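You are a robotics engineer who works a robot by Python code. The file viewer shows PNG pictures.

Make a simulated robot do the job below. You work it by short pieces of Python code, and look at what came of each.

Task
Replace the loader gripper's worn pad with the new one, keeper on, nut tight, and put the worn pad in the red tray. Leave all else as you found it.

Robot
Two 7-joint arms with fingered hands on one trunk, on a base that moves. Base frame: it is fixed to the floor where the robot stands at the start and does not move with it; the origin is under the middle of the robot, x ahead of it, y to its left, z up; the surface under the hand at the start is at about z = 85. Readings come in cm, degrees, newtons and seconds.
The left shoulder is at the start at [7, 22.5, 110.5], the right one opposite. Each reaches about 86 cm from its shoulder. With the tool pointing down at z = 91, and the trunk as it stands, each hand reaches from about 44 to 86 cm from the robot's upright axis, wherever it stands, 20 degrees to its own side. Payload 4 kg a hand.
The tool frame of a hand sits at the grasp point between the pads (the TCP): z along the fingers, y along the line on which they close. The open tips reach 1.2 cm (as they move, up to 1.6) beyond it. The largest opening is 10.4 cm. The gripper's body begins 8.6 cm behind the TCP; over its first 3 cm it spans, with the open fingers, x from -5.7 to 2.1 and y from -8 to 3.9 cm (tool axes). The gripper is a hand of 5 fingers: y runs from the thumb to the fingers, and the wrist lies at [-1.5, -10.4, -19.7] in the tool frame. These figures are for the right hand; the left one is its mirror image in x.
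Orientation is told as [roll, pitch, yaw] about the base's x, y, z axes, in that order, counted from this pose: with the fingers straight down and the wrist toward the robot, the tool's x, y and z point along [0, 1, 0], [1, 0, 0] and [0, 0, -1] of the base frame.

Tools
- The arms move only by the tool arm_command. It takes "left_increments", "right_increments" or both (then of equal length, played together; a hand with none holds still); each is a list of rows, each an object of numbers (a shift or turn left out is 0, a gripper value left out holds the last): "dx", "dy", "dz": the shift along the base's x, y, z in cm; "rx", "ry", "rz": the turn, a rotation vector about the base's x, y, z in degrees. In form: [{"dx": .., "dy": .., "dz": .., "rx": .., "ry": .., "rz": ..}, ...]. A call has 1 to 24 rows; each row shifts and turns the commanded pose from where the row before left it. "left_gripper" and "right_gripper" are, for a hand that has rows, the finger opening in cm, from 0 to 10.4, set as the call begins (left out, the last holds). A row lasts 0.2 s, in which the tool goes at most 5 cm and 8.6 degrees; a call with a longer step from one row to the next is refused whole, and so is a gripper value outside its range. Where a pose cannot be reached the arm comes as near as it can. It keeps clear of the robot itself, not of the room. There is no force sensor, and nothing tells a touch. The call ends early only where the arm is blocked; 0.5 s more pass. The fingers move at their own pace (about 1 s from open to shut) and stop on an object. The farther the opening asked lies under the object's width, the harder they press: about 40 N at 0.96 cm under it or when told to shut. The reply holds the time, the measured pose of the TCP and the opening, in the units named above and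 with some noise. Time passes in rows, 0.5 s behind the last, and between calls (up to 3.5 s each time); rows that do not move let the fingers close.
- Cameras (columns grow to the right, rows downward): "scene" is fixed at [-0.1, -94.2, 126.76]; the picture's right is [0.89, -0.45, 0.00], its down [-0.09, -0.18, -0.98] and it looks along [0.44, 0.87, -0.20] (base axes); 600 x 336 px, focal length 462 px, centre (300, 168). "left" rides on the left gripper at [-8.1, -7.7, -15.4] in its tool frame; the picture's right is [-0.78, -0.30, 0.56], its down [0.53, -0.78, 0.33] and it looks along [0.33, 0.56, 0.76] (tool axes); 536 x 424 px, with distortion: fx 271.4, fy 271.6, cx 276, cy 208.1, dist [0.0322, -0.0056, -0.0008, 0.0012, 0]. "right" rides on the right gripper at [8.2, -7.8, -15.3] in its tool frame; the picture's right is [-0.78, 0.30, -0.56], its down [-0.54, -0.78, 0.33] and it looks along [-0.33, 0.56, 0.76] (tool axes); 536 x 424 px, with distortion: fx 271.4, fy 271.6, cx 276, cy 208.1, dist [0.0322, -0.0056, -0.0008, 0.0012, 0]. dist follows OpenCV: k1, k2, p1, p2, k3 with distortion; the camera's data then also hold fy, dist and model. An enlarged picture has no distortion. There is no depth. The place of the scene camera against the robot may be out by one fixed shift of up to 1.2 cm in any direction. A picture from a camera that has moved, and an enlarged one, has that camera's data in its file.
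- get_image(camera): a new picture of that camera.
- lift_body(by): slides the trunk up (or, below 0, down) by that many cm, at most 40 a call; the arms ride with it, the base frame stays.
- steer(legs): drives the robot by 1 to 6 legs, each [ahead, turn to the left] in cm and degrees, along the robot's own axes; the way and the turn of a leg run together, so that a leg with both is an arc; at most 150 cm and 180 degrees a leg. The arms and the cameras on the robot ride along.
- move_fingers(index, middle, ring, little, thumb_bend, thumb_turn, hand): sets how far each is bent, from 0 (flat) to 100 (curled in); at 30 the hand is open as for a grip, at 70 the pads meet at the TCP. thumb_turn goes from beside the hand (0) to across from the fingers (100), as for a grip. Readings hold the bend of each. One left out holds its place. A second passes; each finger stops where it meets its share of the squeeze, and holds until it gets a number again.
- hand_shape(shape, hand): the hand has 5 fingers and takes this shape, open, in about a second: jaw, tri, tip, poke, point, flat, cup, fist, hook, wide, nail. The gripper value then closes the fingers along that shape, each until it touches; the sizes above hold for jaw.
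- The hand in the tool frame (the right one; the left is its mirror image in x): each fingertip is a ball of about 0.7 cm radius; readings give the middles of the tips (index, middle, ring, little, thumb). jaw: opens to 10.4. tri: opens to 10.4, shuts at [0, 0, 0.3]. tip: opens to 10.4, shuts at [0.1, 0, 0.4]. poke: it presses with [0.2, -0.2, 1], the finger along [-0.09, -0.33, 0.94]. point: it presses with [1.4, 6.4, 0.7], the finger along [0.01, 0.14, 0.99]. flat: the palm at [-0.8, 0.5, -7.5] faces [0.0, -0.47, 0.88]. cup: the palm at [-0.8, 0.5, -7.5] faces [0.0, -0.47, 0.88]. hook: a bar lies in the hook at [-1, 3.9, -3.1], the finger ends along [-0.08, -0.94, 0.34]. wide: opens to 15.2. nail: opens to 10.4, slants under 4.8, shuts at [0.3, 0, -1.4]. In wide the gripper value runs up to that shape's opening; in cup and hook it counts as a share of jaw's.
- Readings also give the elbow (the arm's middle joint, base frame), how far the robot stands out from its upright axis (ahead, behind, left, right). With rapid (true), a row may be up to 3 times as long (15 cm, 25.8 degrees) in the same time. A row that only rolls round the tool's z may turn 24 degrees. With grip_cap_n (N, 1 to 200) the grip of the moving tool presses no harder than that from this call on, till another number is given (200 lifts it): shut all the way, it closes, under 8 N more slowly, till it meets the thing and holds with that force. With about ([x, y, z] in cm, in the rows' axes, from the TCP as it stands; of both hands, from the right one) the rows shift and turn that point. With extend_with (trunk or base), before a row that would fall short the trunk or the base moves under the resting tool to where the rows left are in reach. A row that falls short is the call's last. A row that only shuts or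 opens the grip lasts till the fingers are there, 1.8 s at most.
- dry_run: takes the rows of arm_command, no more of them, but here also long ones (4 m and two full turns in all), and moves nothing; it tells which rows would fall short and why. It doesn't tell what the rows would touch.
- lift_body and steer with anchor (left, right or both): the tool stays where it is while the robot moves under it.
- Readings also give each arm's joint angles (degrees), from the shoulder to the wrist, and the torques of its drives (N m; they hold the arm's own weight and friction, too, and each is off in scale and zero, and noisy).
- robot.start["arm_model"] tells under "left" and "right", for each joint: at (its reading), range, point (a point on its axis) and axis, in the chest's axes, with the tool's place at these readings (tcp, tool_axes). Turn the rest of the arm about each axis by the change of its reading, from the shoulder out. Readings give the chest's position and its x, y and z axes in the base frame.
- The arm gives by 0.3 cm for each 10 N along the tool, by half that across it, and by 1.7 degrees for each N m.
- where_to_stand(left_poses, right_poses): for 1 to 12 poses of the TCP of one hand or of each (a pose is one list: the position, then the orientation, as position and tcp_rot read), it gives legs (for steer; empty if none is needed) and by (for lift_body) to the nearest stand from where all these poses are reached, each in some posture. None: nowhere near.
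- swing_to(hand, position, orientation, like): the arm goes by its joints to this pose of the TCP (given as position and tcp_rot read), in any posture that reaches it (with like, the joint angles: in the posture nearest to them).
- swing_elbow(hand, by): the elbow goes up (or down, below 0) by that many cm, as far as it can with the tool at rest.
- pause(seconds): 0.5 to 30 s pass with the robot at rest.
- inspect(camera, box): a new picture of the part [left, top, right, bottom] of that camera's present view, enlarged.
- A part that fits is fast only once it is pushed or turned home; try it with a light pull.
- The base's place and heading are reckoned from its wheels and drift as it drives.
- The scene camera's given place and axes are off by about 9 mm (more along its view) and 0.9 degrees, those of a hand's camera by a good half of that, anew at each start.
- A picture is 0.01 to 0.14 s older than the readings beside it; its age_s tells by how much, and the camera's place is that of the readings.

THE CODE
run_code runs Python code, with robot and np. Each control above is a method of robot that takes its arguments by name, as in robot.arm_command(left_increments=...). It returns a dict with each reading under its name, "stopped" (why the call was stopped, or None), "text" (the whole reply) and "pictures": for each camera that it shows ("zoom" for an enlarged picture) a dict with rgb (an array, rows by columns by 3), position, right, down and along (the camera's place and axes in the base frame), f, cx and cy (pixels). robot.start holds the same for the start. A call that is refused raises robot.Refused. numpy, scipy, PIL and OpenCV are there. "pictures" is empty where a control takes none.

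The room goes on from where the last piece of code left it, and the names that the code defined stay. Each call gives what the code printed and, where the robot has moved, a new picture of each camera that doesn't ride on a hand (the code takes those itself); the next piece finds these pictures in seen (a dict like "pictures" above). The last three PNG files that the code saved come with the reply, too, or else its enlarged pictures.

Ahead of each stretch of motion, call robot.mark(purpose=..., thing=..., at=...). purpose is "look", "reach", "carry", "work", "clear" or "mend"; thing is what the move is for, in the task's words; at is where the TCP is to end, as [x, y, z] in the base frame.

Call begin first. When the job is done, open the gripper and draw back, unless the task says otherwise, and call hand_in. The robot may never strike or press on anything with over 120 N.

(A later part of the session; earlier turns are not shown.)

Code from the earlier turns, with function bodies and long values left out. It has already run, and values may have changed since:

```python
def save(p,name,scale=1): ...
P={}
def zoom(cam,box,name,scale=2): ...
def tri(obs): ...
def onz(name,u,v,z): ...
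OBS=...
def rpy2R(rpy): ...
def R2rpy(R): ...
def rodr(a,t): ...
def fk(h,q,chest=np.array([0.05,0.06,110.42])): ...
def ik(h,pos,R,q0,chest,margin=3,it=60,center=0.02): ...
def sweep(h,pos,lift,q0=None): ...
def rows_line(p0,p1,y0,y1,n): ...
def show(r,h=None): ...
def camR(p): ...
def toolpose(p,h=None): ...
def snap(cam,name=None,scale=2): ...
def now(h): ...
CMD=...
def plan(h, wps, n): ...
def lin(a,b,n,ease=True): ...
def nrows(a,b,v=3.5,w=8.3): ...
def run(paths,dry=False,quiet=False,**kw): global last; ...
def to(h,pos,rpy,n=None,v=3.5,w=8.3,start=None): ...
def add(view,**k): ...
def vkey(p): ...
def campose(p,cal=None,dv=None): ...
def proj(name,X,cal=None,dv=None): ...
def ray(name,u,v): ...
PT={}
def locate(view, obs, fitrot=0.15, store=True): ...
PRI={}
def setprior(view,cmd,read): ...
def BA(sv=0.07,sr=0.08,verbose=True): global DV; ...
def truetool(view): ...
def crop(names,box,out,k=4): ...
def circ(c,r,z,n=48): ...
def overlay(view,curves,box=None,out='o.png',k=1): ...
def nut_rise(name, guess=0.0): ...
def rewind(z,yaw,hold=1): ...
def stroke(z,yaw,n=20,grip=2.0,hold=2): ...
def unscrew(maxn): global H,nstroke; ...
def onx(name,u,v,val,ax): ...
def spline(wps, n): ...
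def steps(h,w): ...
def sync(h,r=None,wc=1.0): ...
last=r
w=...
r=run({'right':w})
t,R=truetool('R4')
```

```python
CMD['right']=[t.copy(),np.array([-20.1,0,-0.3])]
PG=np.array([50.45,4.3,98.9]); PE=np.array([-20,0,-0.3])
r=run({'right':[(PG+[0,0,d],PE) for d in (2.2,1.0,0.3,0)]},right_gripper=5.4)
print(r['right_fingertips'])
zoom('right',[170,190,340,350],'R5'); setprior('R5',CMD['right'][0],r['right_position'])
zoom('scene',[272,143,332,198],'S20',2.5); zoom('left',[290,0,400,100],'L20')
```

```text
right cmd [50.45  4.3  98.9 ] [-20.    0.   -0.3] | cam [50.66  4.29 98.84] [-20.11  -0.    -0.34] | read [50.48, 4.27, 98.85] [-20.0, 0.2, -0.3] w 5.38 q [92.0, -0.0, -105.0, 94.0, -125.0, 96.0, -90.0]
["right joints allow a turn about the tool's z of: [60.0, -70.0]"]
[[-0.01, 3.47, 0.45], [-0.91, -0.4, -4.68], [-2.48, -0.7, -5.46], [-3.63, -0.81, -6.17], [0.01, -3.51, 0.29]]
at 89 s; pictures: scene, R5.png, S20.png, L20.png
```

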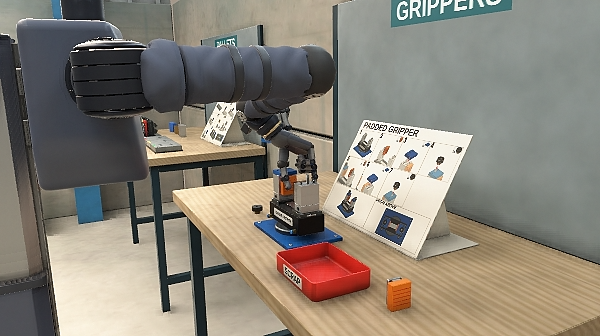

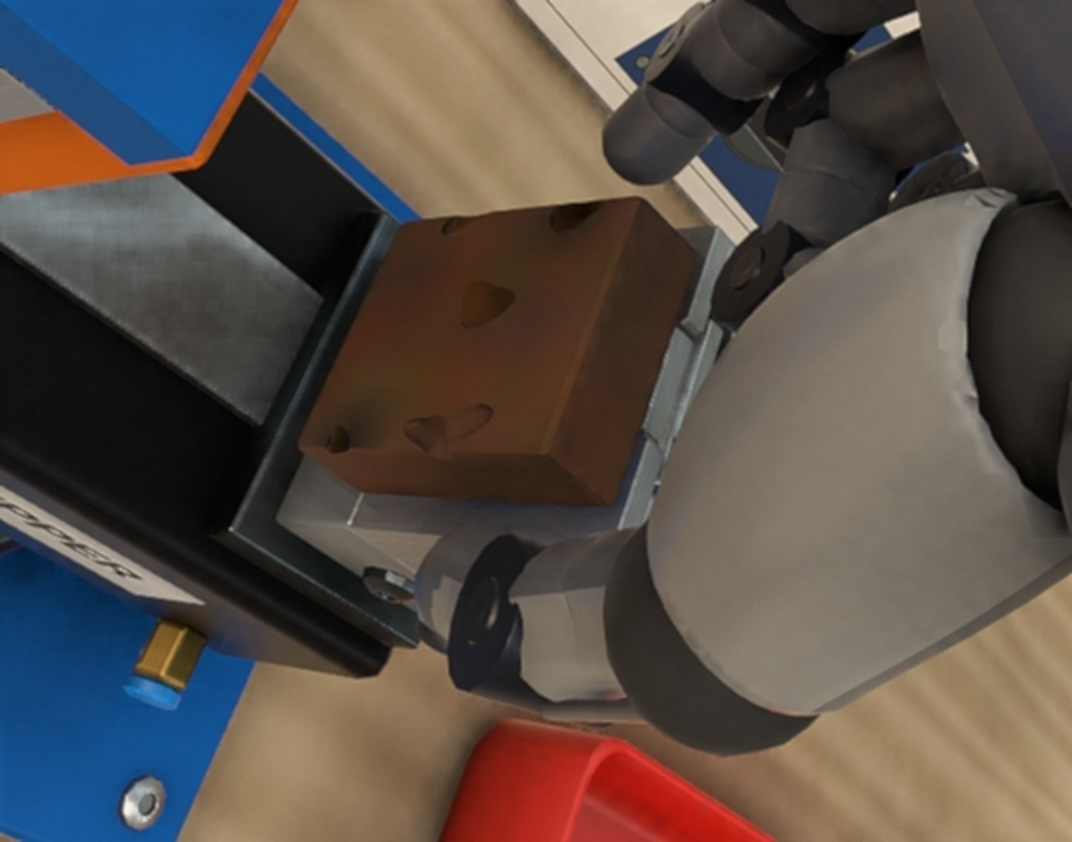

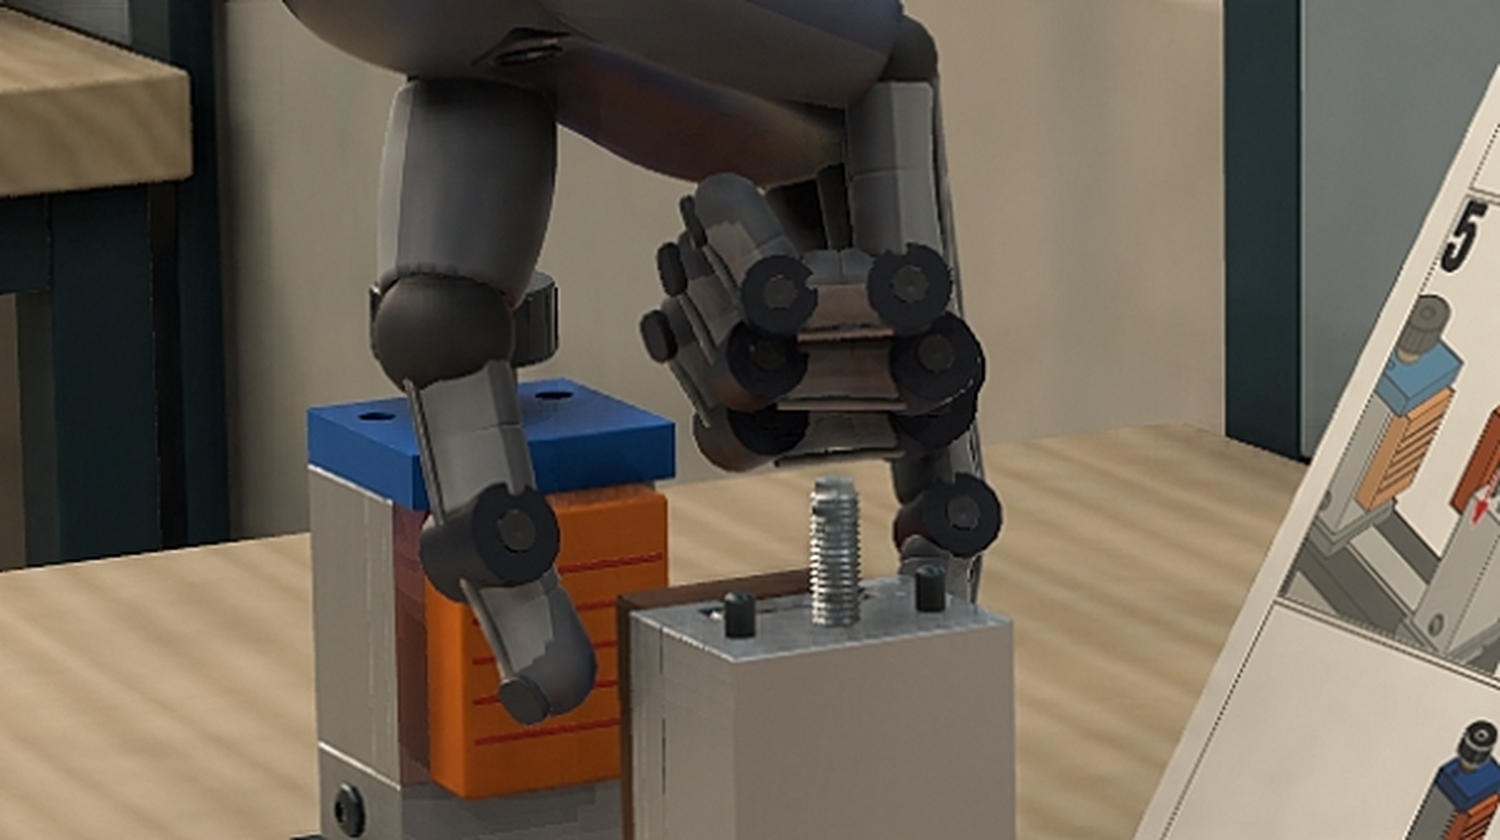

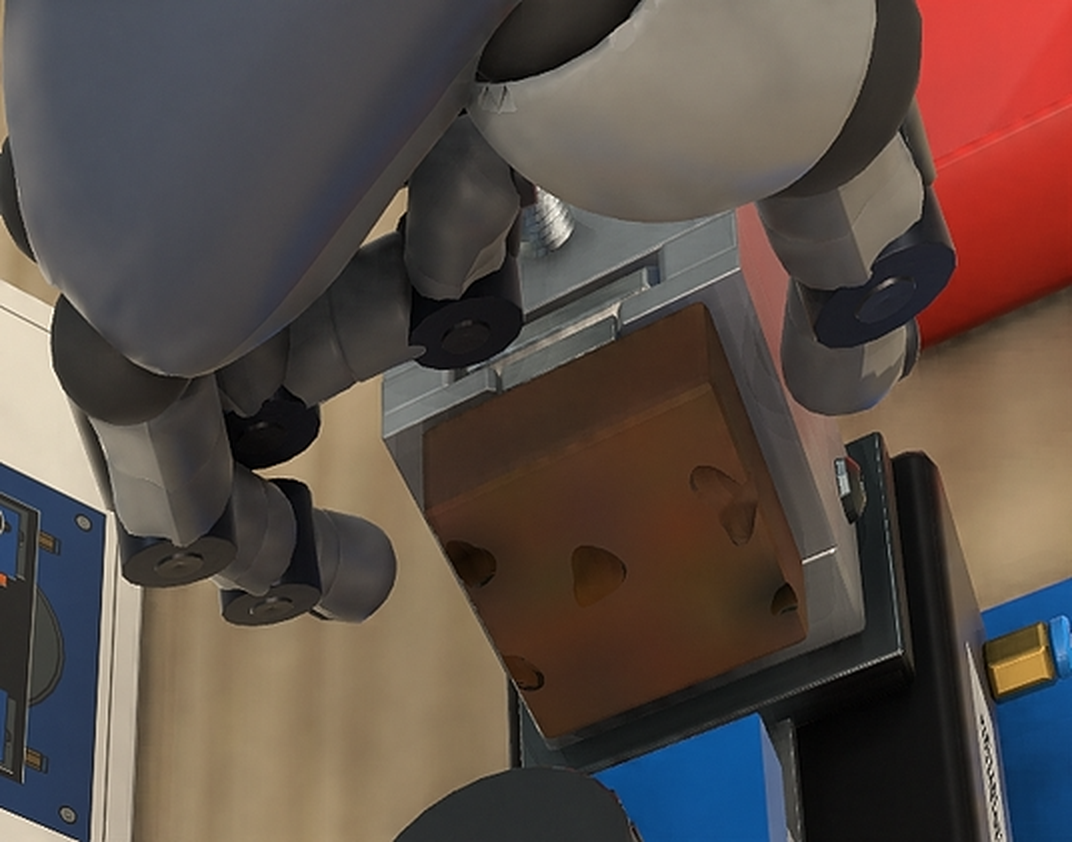

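```python
locate('R5',[('s1',(142,803)),('jD',(717,226)),('wp1',(545,455)),('wp2',(640,197)),('wp4',(613,505))],fitrot=0.1)
r=run({'right':[(PG,PE)]*3},right_gripper=2.6,grip_cap_n=35)
print(r['right_fingertips'],r['right_joint torques'],r['left_gripper_width'])
zoom('right',[170,190,340,350],'R6'); zoom('left',[290,0,400,100],'L21')
robot.mark(purpose='carry',thing='worn pad',at=[50.45,4.3,101])
r=run({'right':[(PG+[0,0,d],PE) for d in (0.3,0.8,1.4,2.0)]})
print(r['right_fingertips'],r['right_joint torques'])
zoom('right',[170,190,340,350],'R7'); zoom('scene',[272,143,332,198],'S21',2.5)
```

```text
R5 dv [-0.121 -0.052  0.079 -0.087  0.058 -0.013] tool [50.527  4.221 98.935] [-20.202   0.054  -0.357] res [ 1.3  1.2 -0.1  1.5  1.7 -1.5 -0.4 -2.1 -2.2  1.5]
right cmd [50.45  4.3  98.9 ] [-20.    0.   -0.3] | cam [50.48  4.08 98.97] [-19.93  -0.29  -0.46] | read [50.52, 4.18, 98.89] [-19.9, -0.2, -0.6] w 3.27 q [92.0, -0.0, -105.0, 94.0, -125.0, 96.0, -90.0]
["right joints allow a turn about the tool's z of: [60.0, -70.0]"]
[[0.38, 2.39, 0.36], [-0.87, -0.36, -5.71], [-2.51, -0.67, -6.38], [-3.7, -0.66, -6.87], [-0.03, -2.47, 0.25]] [16.64, 0.89, 6.31, -0.79, -0.96, 1.06, 0.05] 4.22
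right cmd [ 50.45   4.3  100.9 ] [-20.    0.   -0.3] | cam [ 50.65   4.17 100.91] [-20.05   0.01  -0.2 ] | read [50.61, 4.23, 100.74] [-20.0, 0.1, -0.3] w 3.17 q [94.0, 0.0, -103.0, 94.0, -123.0, 97.0, -91.0]
["right joints allow a turn about the tool's z of: [60.0, -70.0]"]
[[0.47, 2.36, 0.4], [-0.83, -0.32, -5.76], [-2.54, -0.37, -6.54], [-3.7, -0.58, -7.13], [-0.03, -2.47, 0.25]] [17.9, 0.62, 7.28, -0.96, -1.25, 0.47, 0.25]
at 92 s; pictures: scene, L21.png, R7.png, S21.png
```

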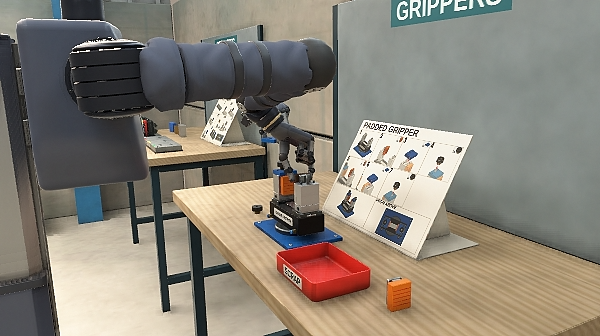

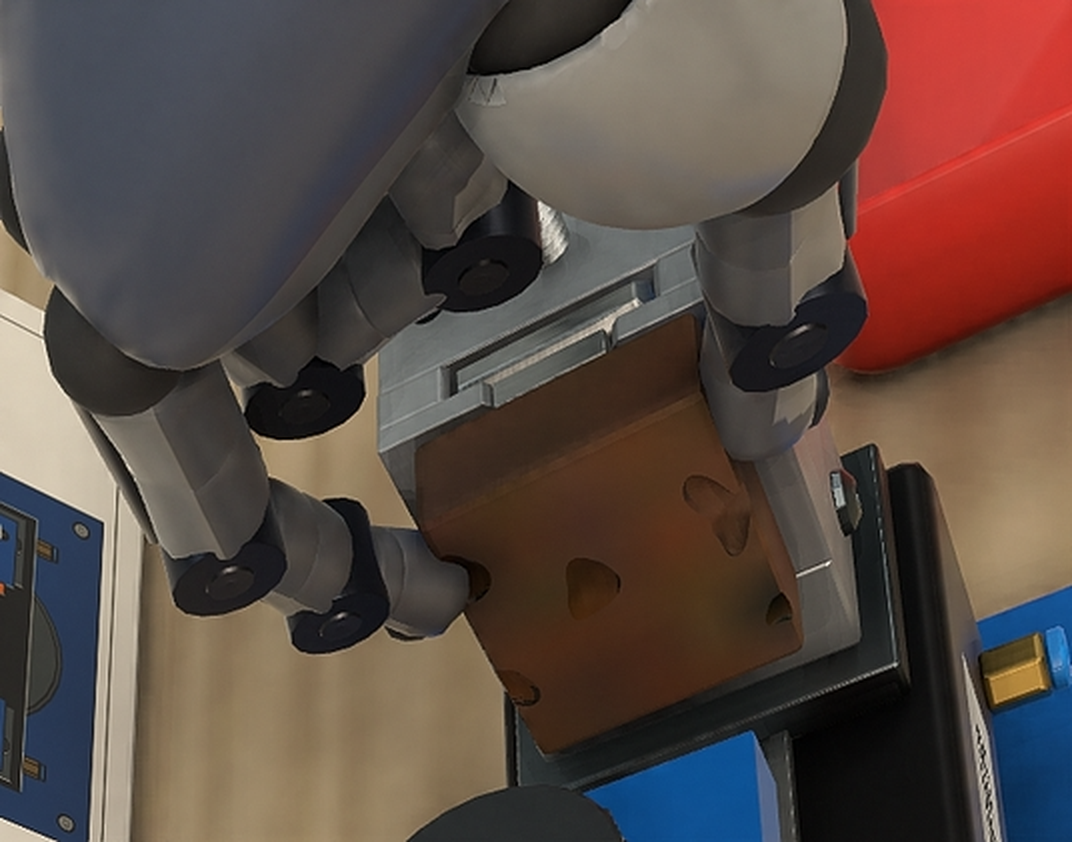

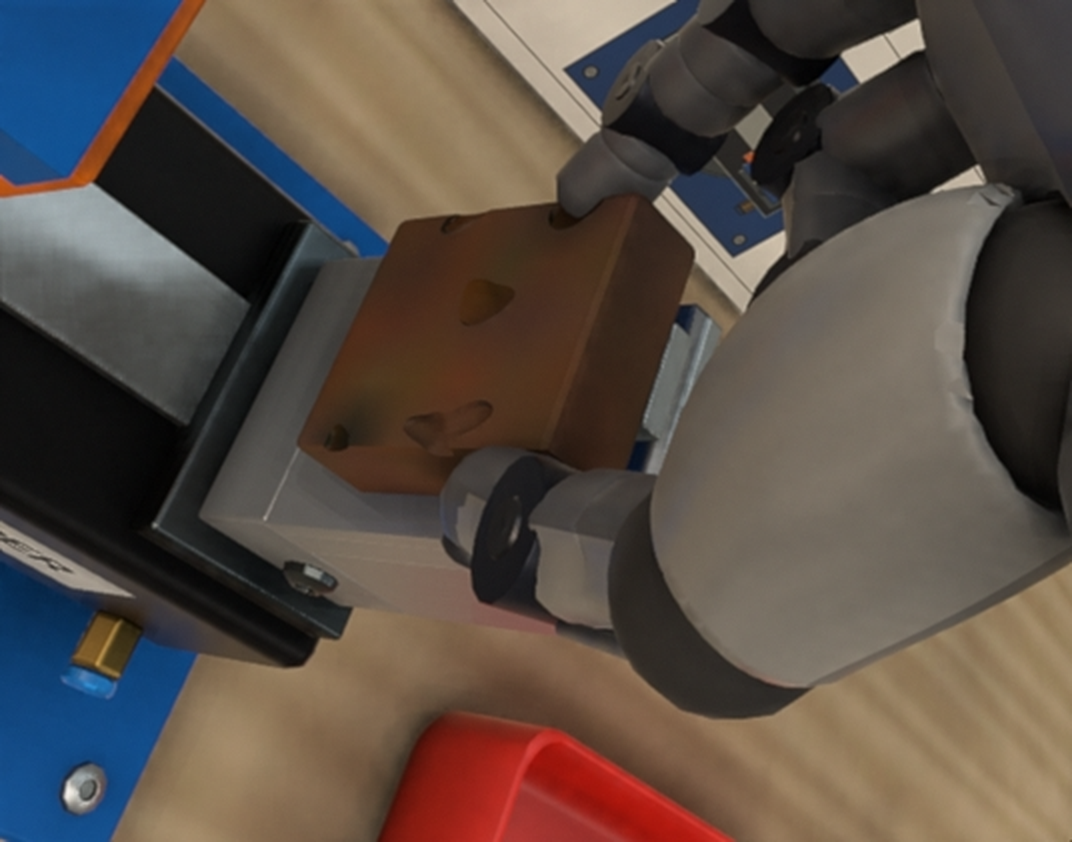

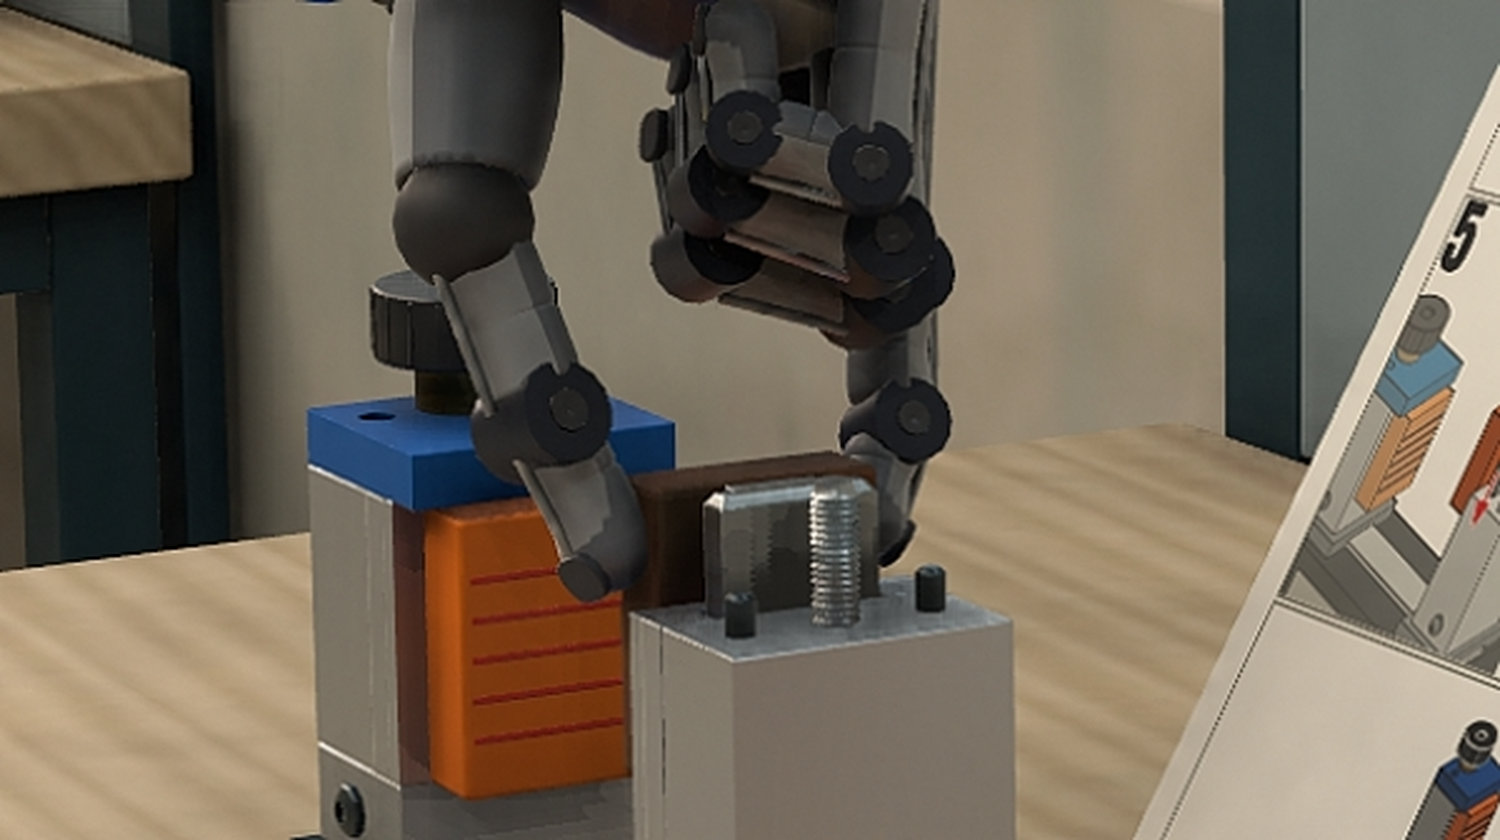

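```python
r=run({'right':[(PG+[0,0,d],PE) for d in (2.5,3.2,4.0,4.8,5.6)]},grip_cap_n=16)
print(r['right_fingertips'],r['right_joint torques'])
zoom('right',[170,190,340,350],'R8'); setprior('R8',CMD['right'][0],r['right_position']); zoom('scene',[272,143,332,198],'S22',2.5); zoom('left',[290,0,400,100],'L22')
TC=[tri(o) for o in ([('z11',120,200),('L1b',905,590)],[('z11',585,106),('L1b',398,748)],[('z11',982,358),('L1b',288,312)],[('z11',462,488),('L1b',702,102)])]
for c in TC: print(c)
```

```text
right cmd [ 50.45   4.3  104.5 ] [-20.    0.   -0.3] | cam [ 50.63   4.37 104.54] [-20.1   -0.07  -0.16] | read [50.56, 4.28, 104.58] [-20.0, 0.1, -0.3] w 3.27 q [96.0, 1.0, -100.0, 95.0, -121.0, 100.0, -93.0]
["right joints allow a turn about the tool's z of: [60.0, -60.0]"]
[[-0.02, 2.41, 0.4], [-0.83, -0.32, -5.76], [-2.54, -0.37, -6.54], [-3.7, -0.58, -7.13], [0.38, -2.5, 0.27]] [17.76, 0.46, 7.1, -1.04, -1.01, 0.72, 0.16]
(array([ 36.831, -10.83 ,  89.076]), array([0.069, 0.069]))
(array([ 48.761, -11.161,  89.148]), array([0.004, 0.004]))
(array([ 48.83 , -26.945,  89.003]), array([0.001, 0.001]))
(array([ 36.562, -27.051,  89.06 ]), array([0.123, 0.123]))
at 94 s; pictures: scene, R8.png, S22.png, L22.png
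```

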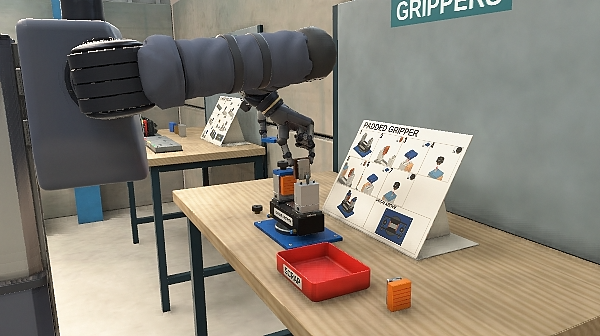

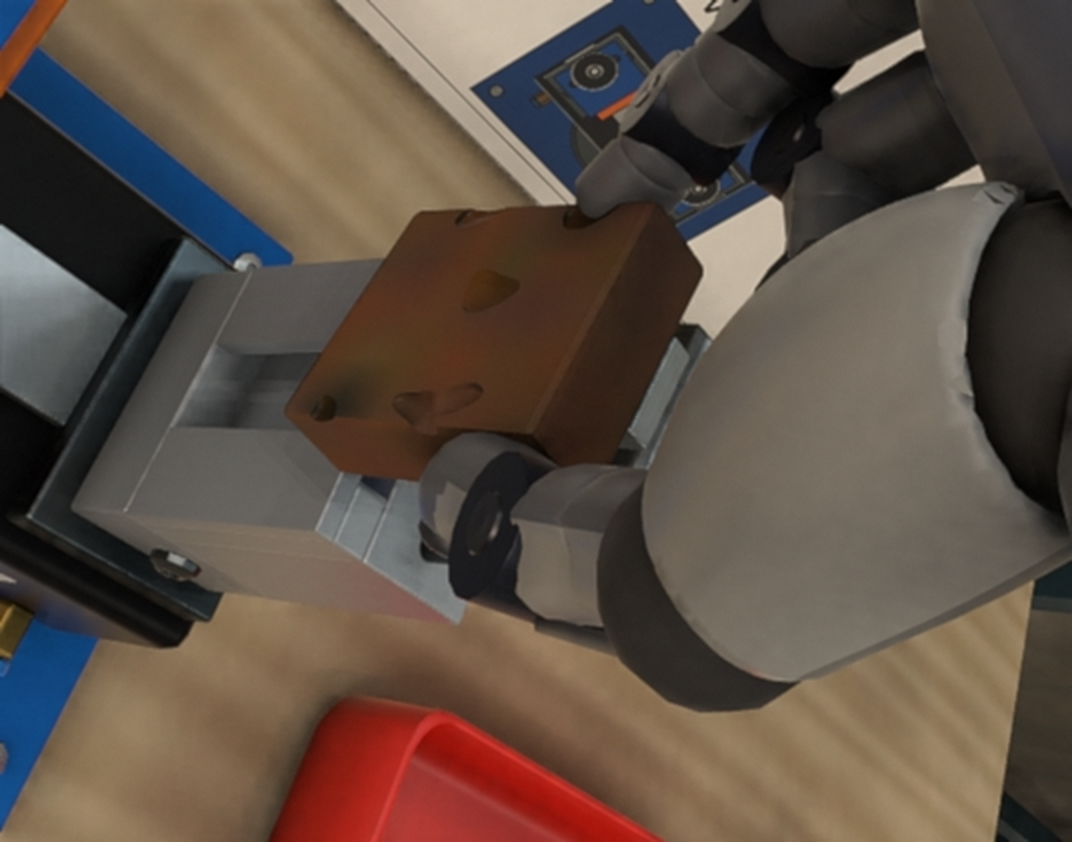

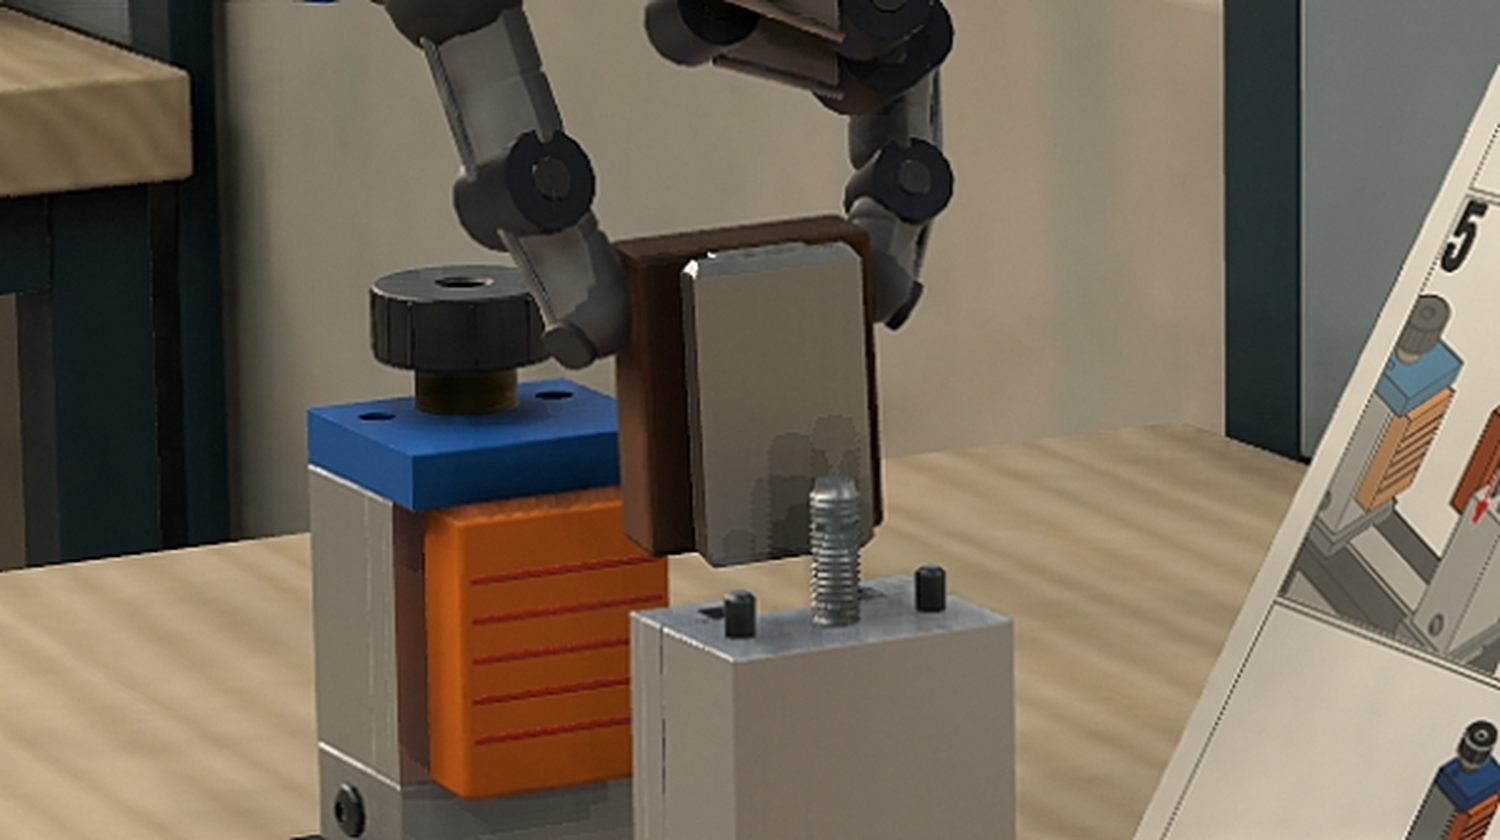

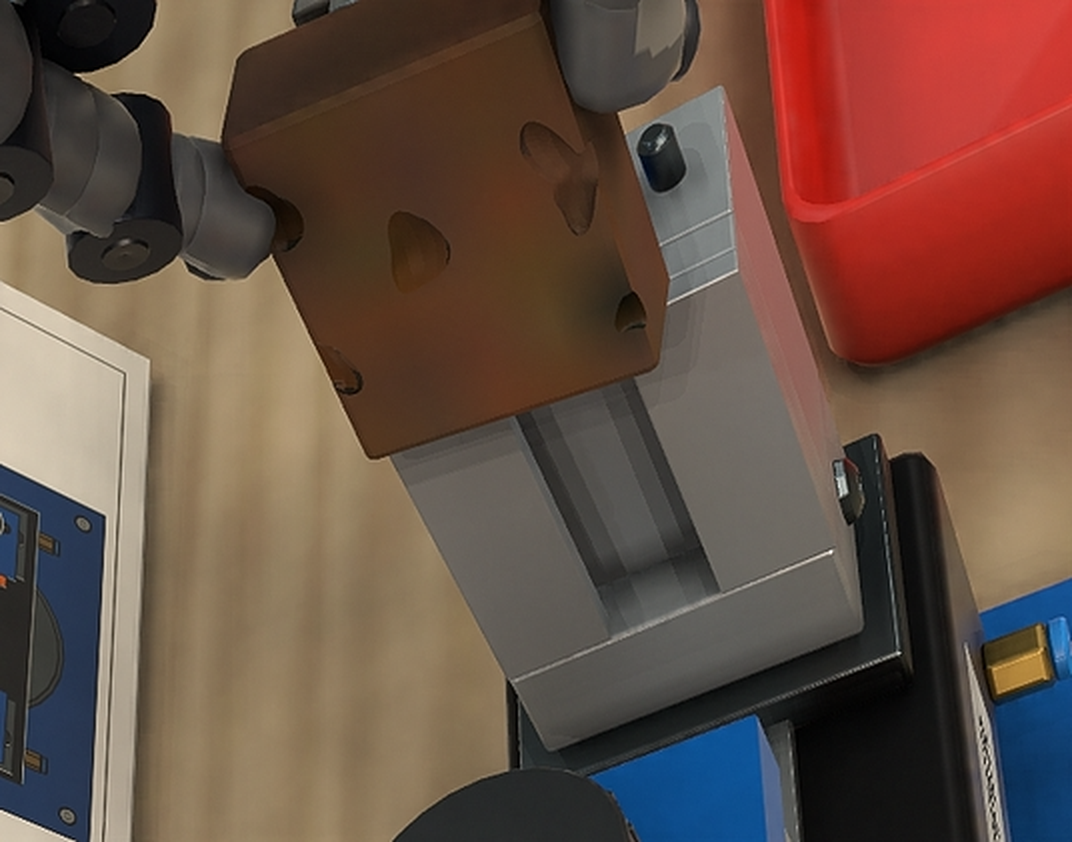

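```python
tW,RW=locate('R8',[('jC',(316,530)),('jA',(459,624)),(np.array(PT['s2']),(246,261))],fitrot=0.05,store=False)
sync('right')
wA=spline([CMD['right'],([50.3,4.0,108.2],[-20,0,-4]),([49,-4,108],[-20,0,-28]),([45,-16,101],[-20,0,-68]),([43.8,-19,94],[-20,0,-88]),([43.8,-19,90.3],[-20,0,-92])],15)
print(steps('right',wA))
wB=to('right',[43.8,-19,96],[-20,0,-100],n=2,start=wA[-1]); wC=to('right',[48.8,-35.9,95],[-20,0,-183.5],n=5,start=wB[-1]); wD=to('right',[48.8,-35.9,89.3],[-20,0,-183.5],n=2,start=wC[-1])
run({'right':wA+wB+wC+wD},dry=True)
```

```text
R8 dv [ 0.09  -0.544 -0.396 -0.039  0.026 -0.03 ] tool [ 50.706   3.814 104.149] [-20.137  -0.046  -0.192] res [-2.2 -2.5  1.7  0.4  1.1  4. ]
sync right [array([ 50.546,   4.317, 104.54 ]), array([-20.049,   0.014,  -0.231])]
(np.float64(2.994070862666076), np.float64(8.12513617756961))
every row is in reach
right fingertips at the last pose, as now bent (base frame): [[46.4, -35.6, 88.9], [49.0, -37.1, 95.0], [49.2, -35.8, 96.3], [49.3, -34.9, 97.2], [51.3, -36.4, 88.9]]
at 94 s; pictures: scene
```

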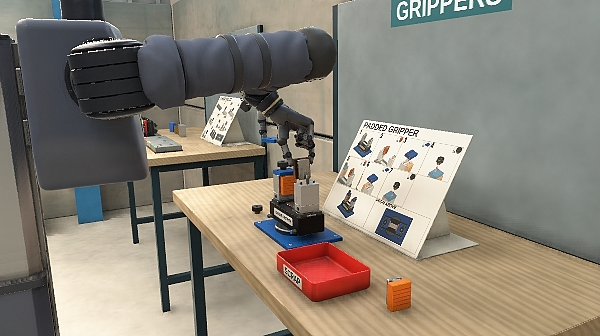

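```python
robot.mark(purpose='carry',thing='worn pad',at=[43.8,-19,89.5])
r=run({'right':wA})
print(r['right_fingertips'],r['right_joint torques'])
snap('right','R9'); zoom('scene',[280,215,380,305],'S23',2.5); zoom('right',[170,190,340,350],'R9a')
```

```text
right cmd [ 43.8 -19.   90.3] [-20.   0. -92.] | cam [ 43.68 -19.19  90.19] [-20.28  -0.14 -92.27] | read [43.77, -19.02, 90.26] [-20.3, 0.0, -92.2] w 3.22 q [95.0, 19.0, -127.0, 92.0, -82.0, 96.0, -26.0]
["right joints allow a turn about the tool's z of: [210.0, -120.0]"]
[[0.07, 2.42, 0.38], [-0.83, -0.32, -5.76], [-2.54, -0.37, -6.54], [-3.7, -0.58, -7.13], [0.12, -2.5, 0.28]] [17.74, 0.01, 5.03, -0.5, -0.25, 1.01, 0.25]
at 97 s; pictures: scene, R9.png, S23.png, R9a.png
```

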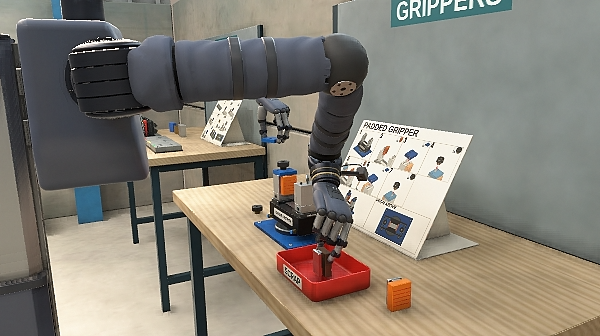

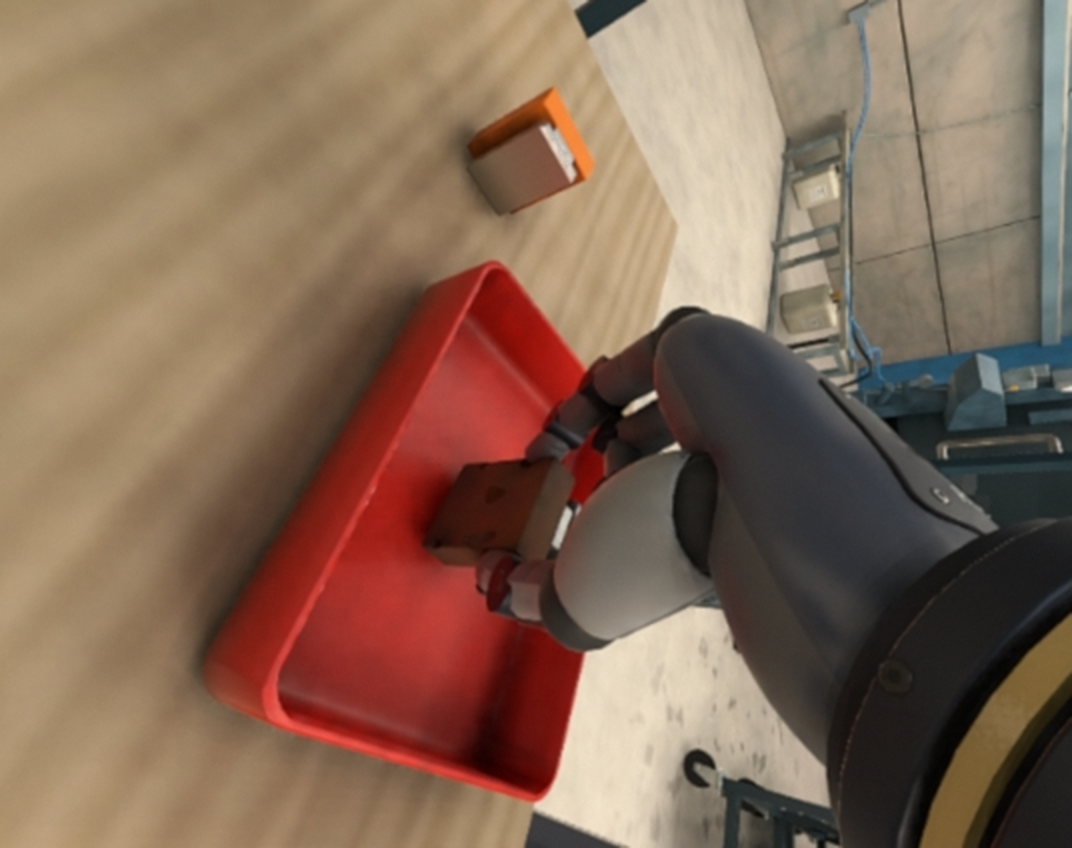

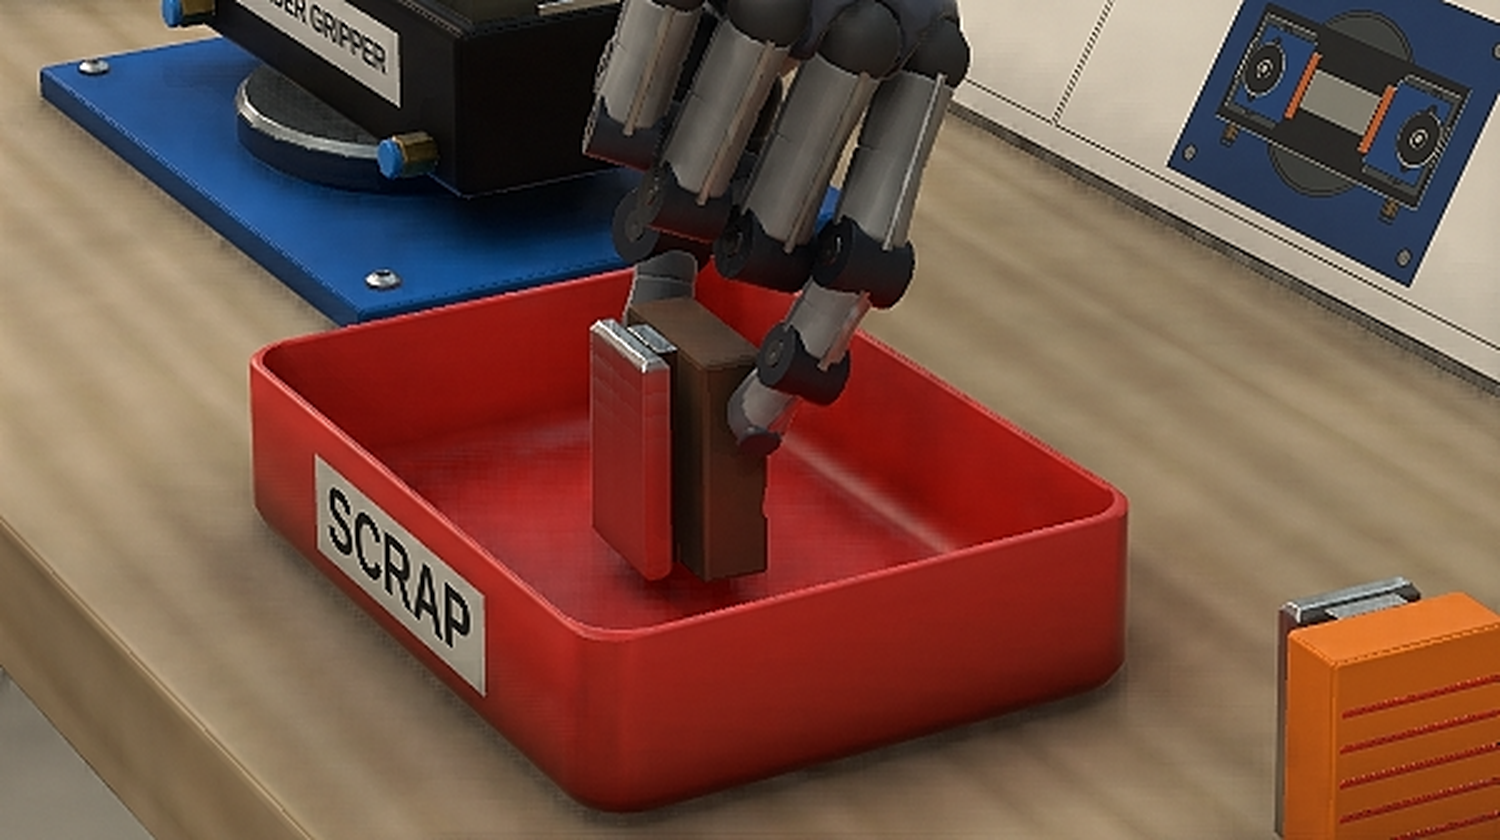

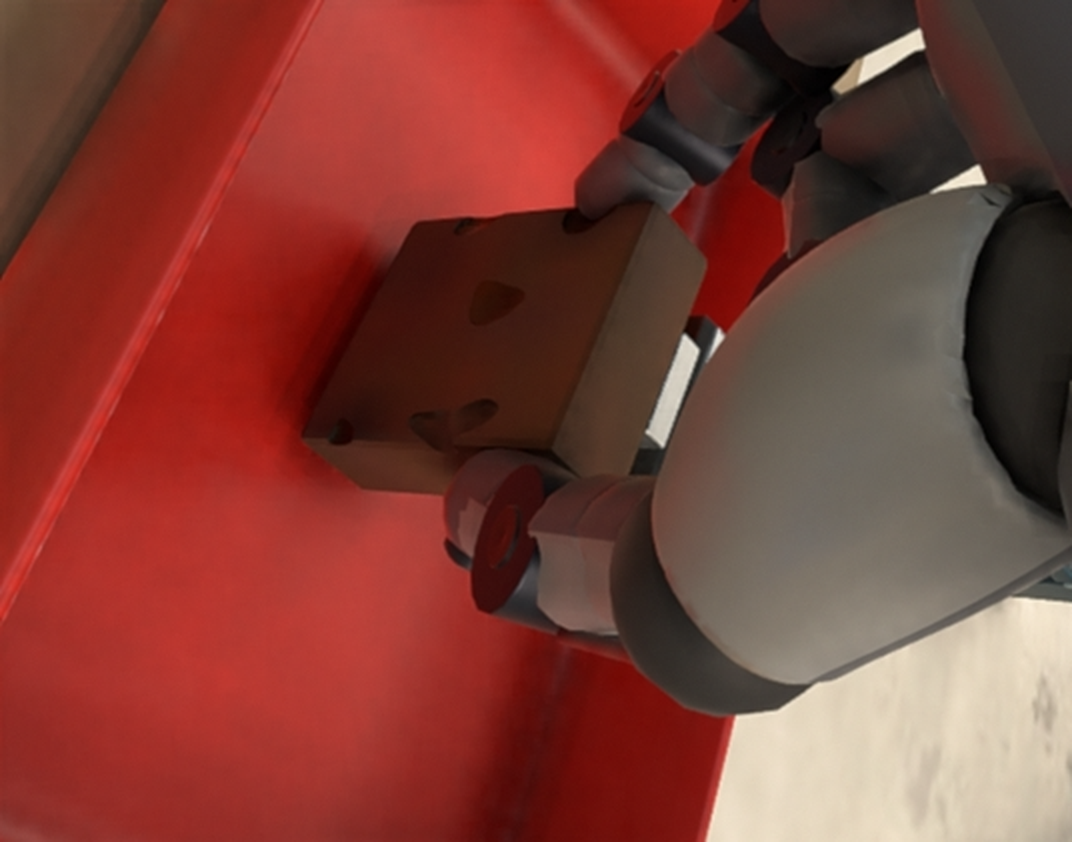

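```python
zoom('right',[222,35,312,115],'R9b'); setprior('R9b',CMD['right'][0],last['right_position'])
print('bottom',tri([('S23',767,571),('R9a',412,222)]))
r=run({'right':[([43.8,-19,z],[-20,0,-92]) for z in (89.85,89.5,89.4)]})
print(r['right_joint torques'])
robot.mark(purpose='clear',thing='worn pad',at=[43.8,-19,94])
r=run({'right':[([43.8,-19,z],[-20,0,-92]) for z in (89.4,89.45,90,91.5,93.5)]},right_gripper=5.8)
robot.mark(purpose='reach',thing='new pad',at=[48.8,-35.9,89.3])
w=spline([CMD['right'],([44.5,-22,96.5],[-20,0,-110]),([47.5,-32,96],[-20,0,-158]),([48.8,-35.9,93],[-20,0,-183.5])],13)
print(steps('right',w))
r=run({'right':w})
print(r['right_fingertips'])
zoom('right',[150,190,320,350],'R10'); setprior('R10',CMD['right'][0],r['right_position']); zoom('scene',[365,245,440,320],'S24',2.5)
```

```text
bottom (array([ 44.048, -21.004,  86.246]), array([0.071, 0.071]))
right cmd [ 43.8 -19.   89.4] [-20.   0. -92.] | cam [ 43.76 -19.06  89.61] [-20.01   0.03 -92.21] | read [43.9, -18.97, 89.63] [-20.1, 0.0, -92.1] w 3.24 q [94.0, 19.0, -127.0, 91.0, -82.0, 96.0, -26.0]
["right joints allow a turn about the tool's z of: [210.0, -120.0]"]
[15.27, -0.77, 4.33, -1.01, -0.29, 0.56, 0.16]
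right cmd [ 43.8 -19.   93.5] [-20.   0. -92.] | cam [ 43.86 -19.09  93.51] [-20.09  -0.09 -92.05] | read [43.68, -19.02, 93.45] [-20.0, 0.0, -92.2] w 6.0 q [98.0, 21.0, -125.0, 94.0, -80.0, 99.0, -26.0]
["right joints allow a turn about the tool's z of: [210.0, -130.0]"]
(np.float64(2.023306064885864), np.float64(7.625000000000015))
right cmd [ 48.8 -35.9  93. ] [ -20.     0.  -183.5] | cam [ 48.68 -36.08  93.03] [-19.83  -0.03 176.49] | read [48.78, -36.12, 92.96] [-19.8, 0.1, 176.5] w 6.0 q [93.0, 46.0, -124.0, 62.0, -48.0, 97.0, 3.0]
["right joints allow a turn about the tool's z of: [150.0, -180.0]"]
[[-0.04, 3.66, 0.37], [-0.89, -0.41, -4.66], [-2.46, -0.69, -5.55], [-3.58, -0.86, -6.17], [0.01, -3.73, 0.31]]
at 104 s; pictures: scene, R9b.png, R10.png, S24.png
```

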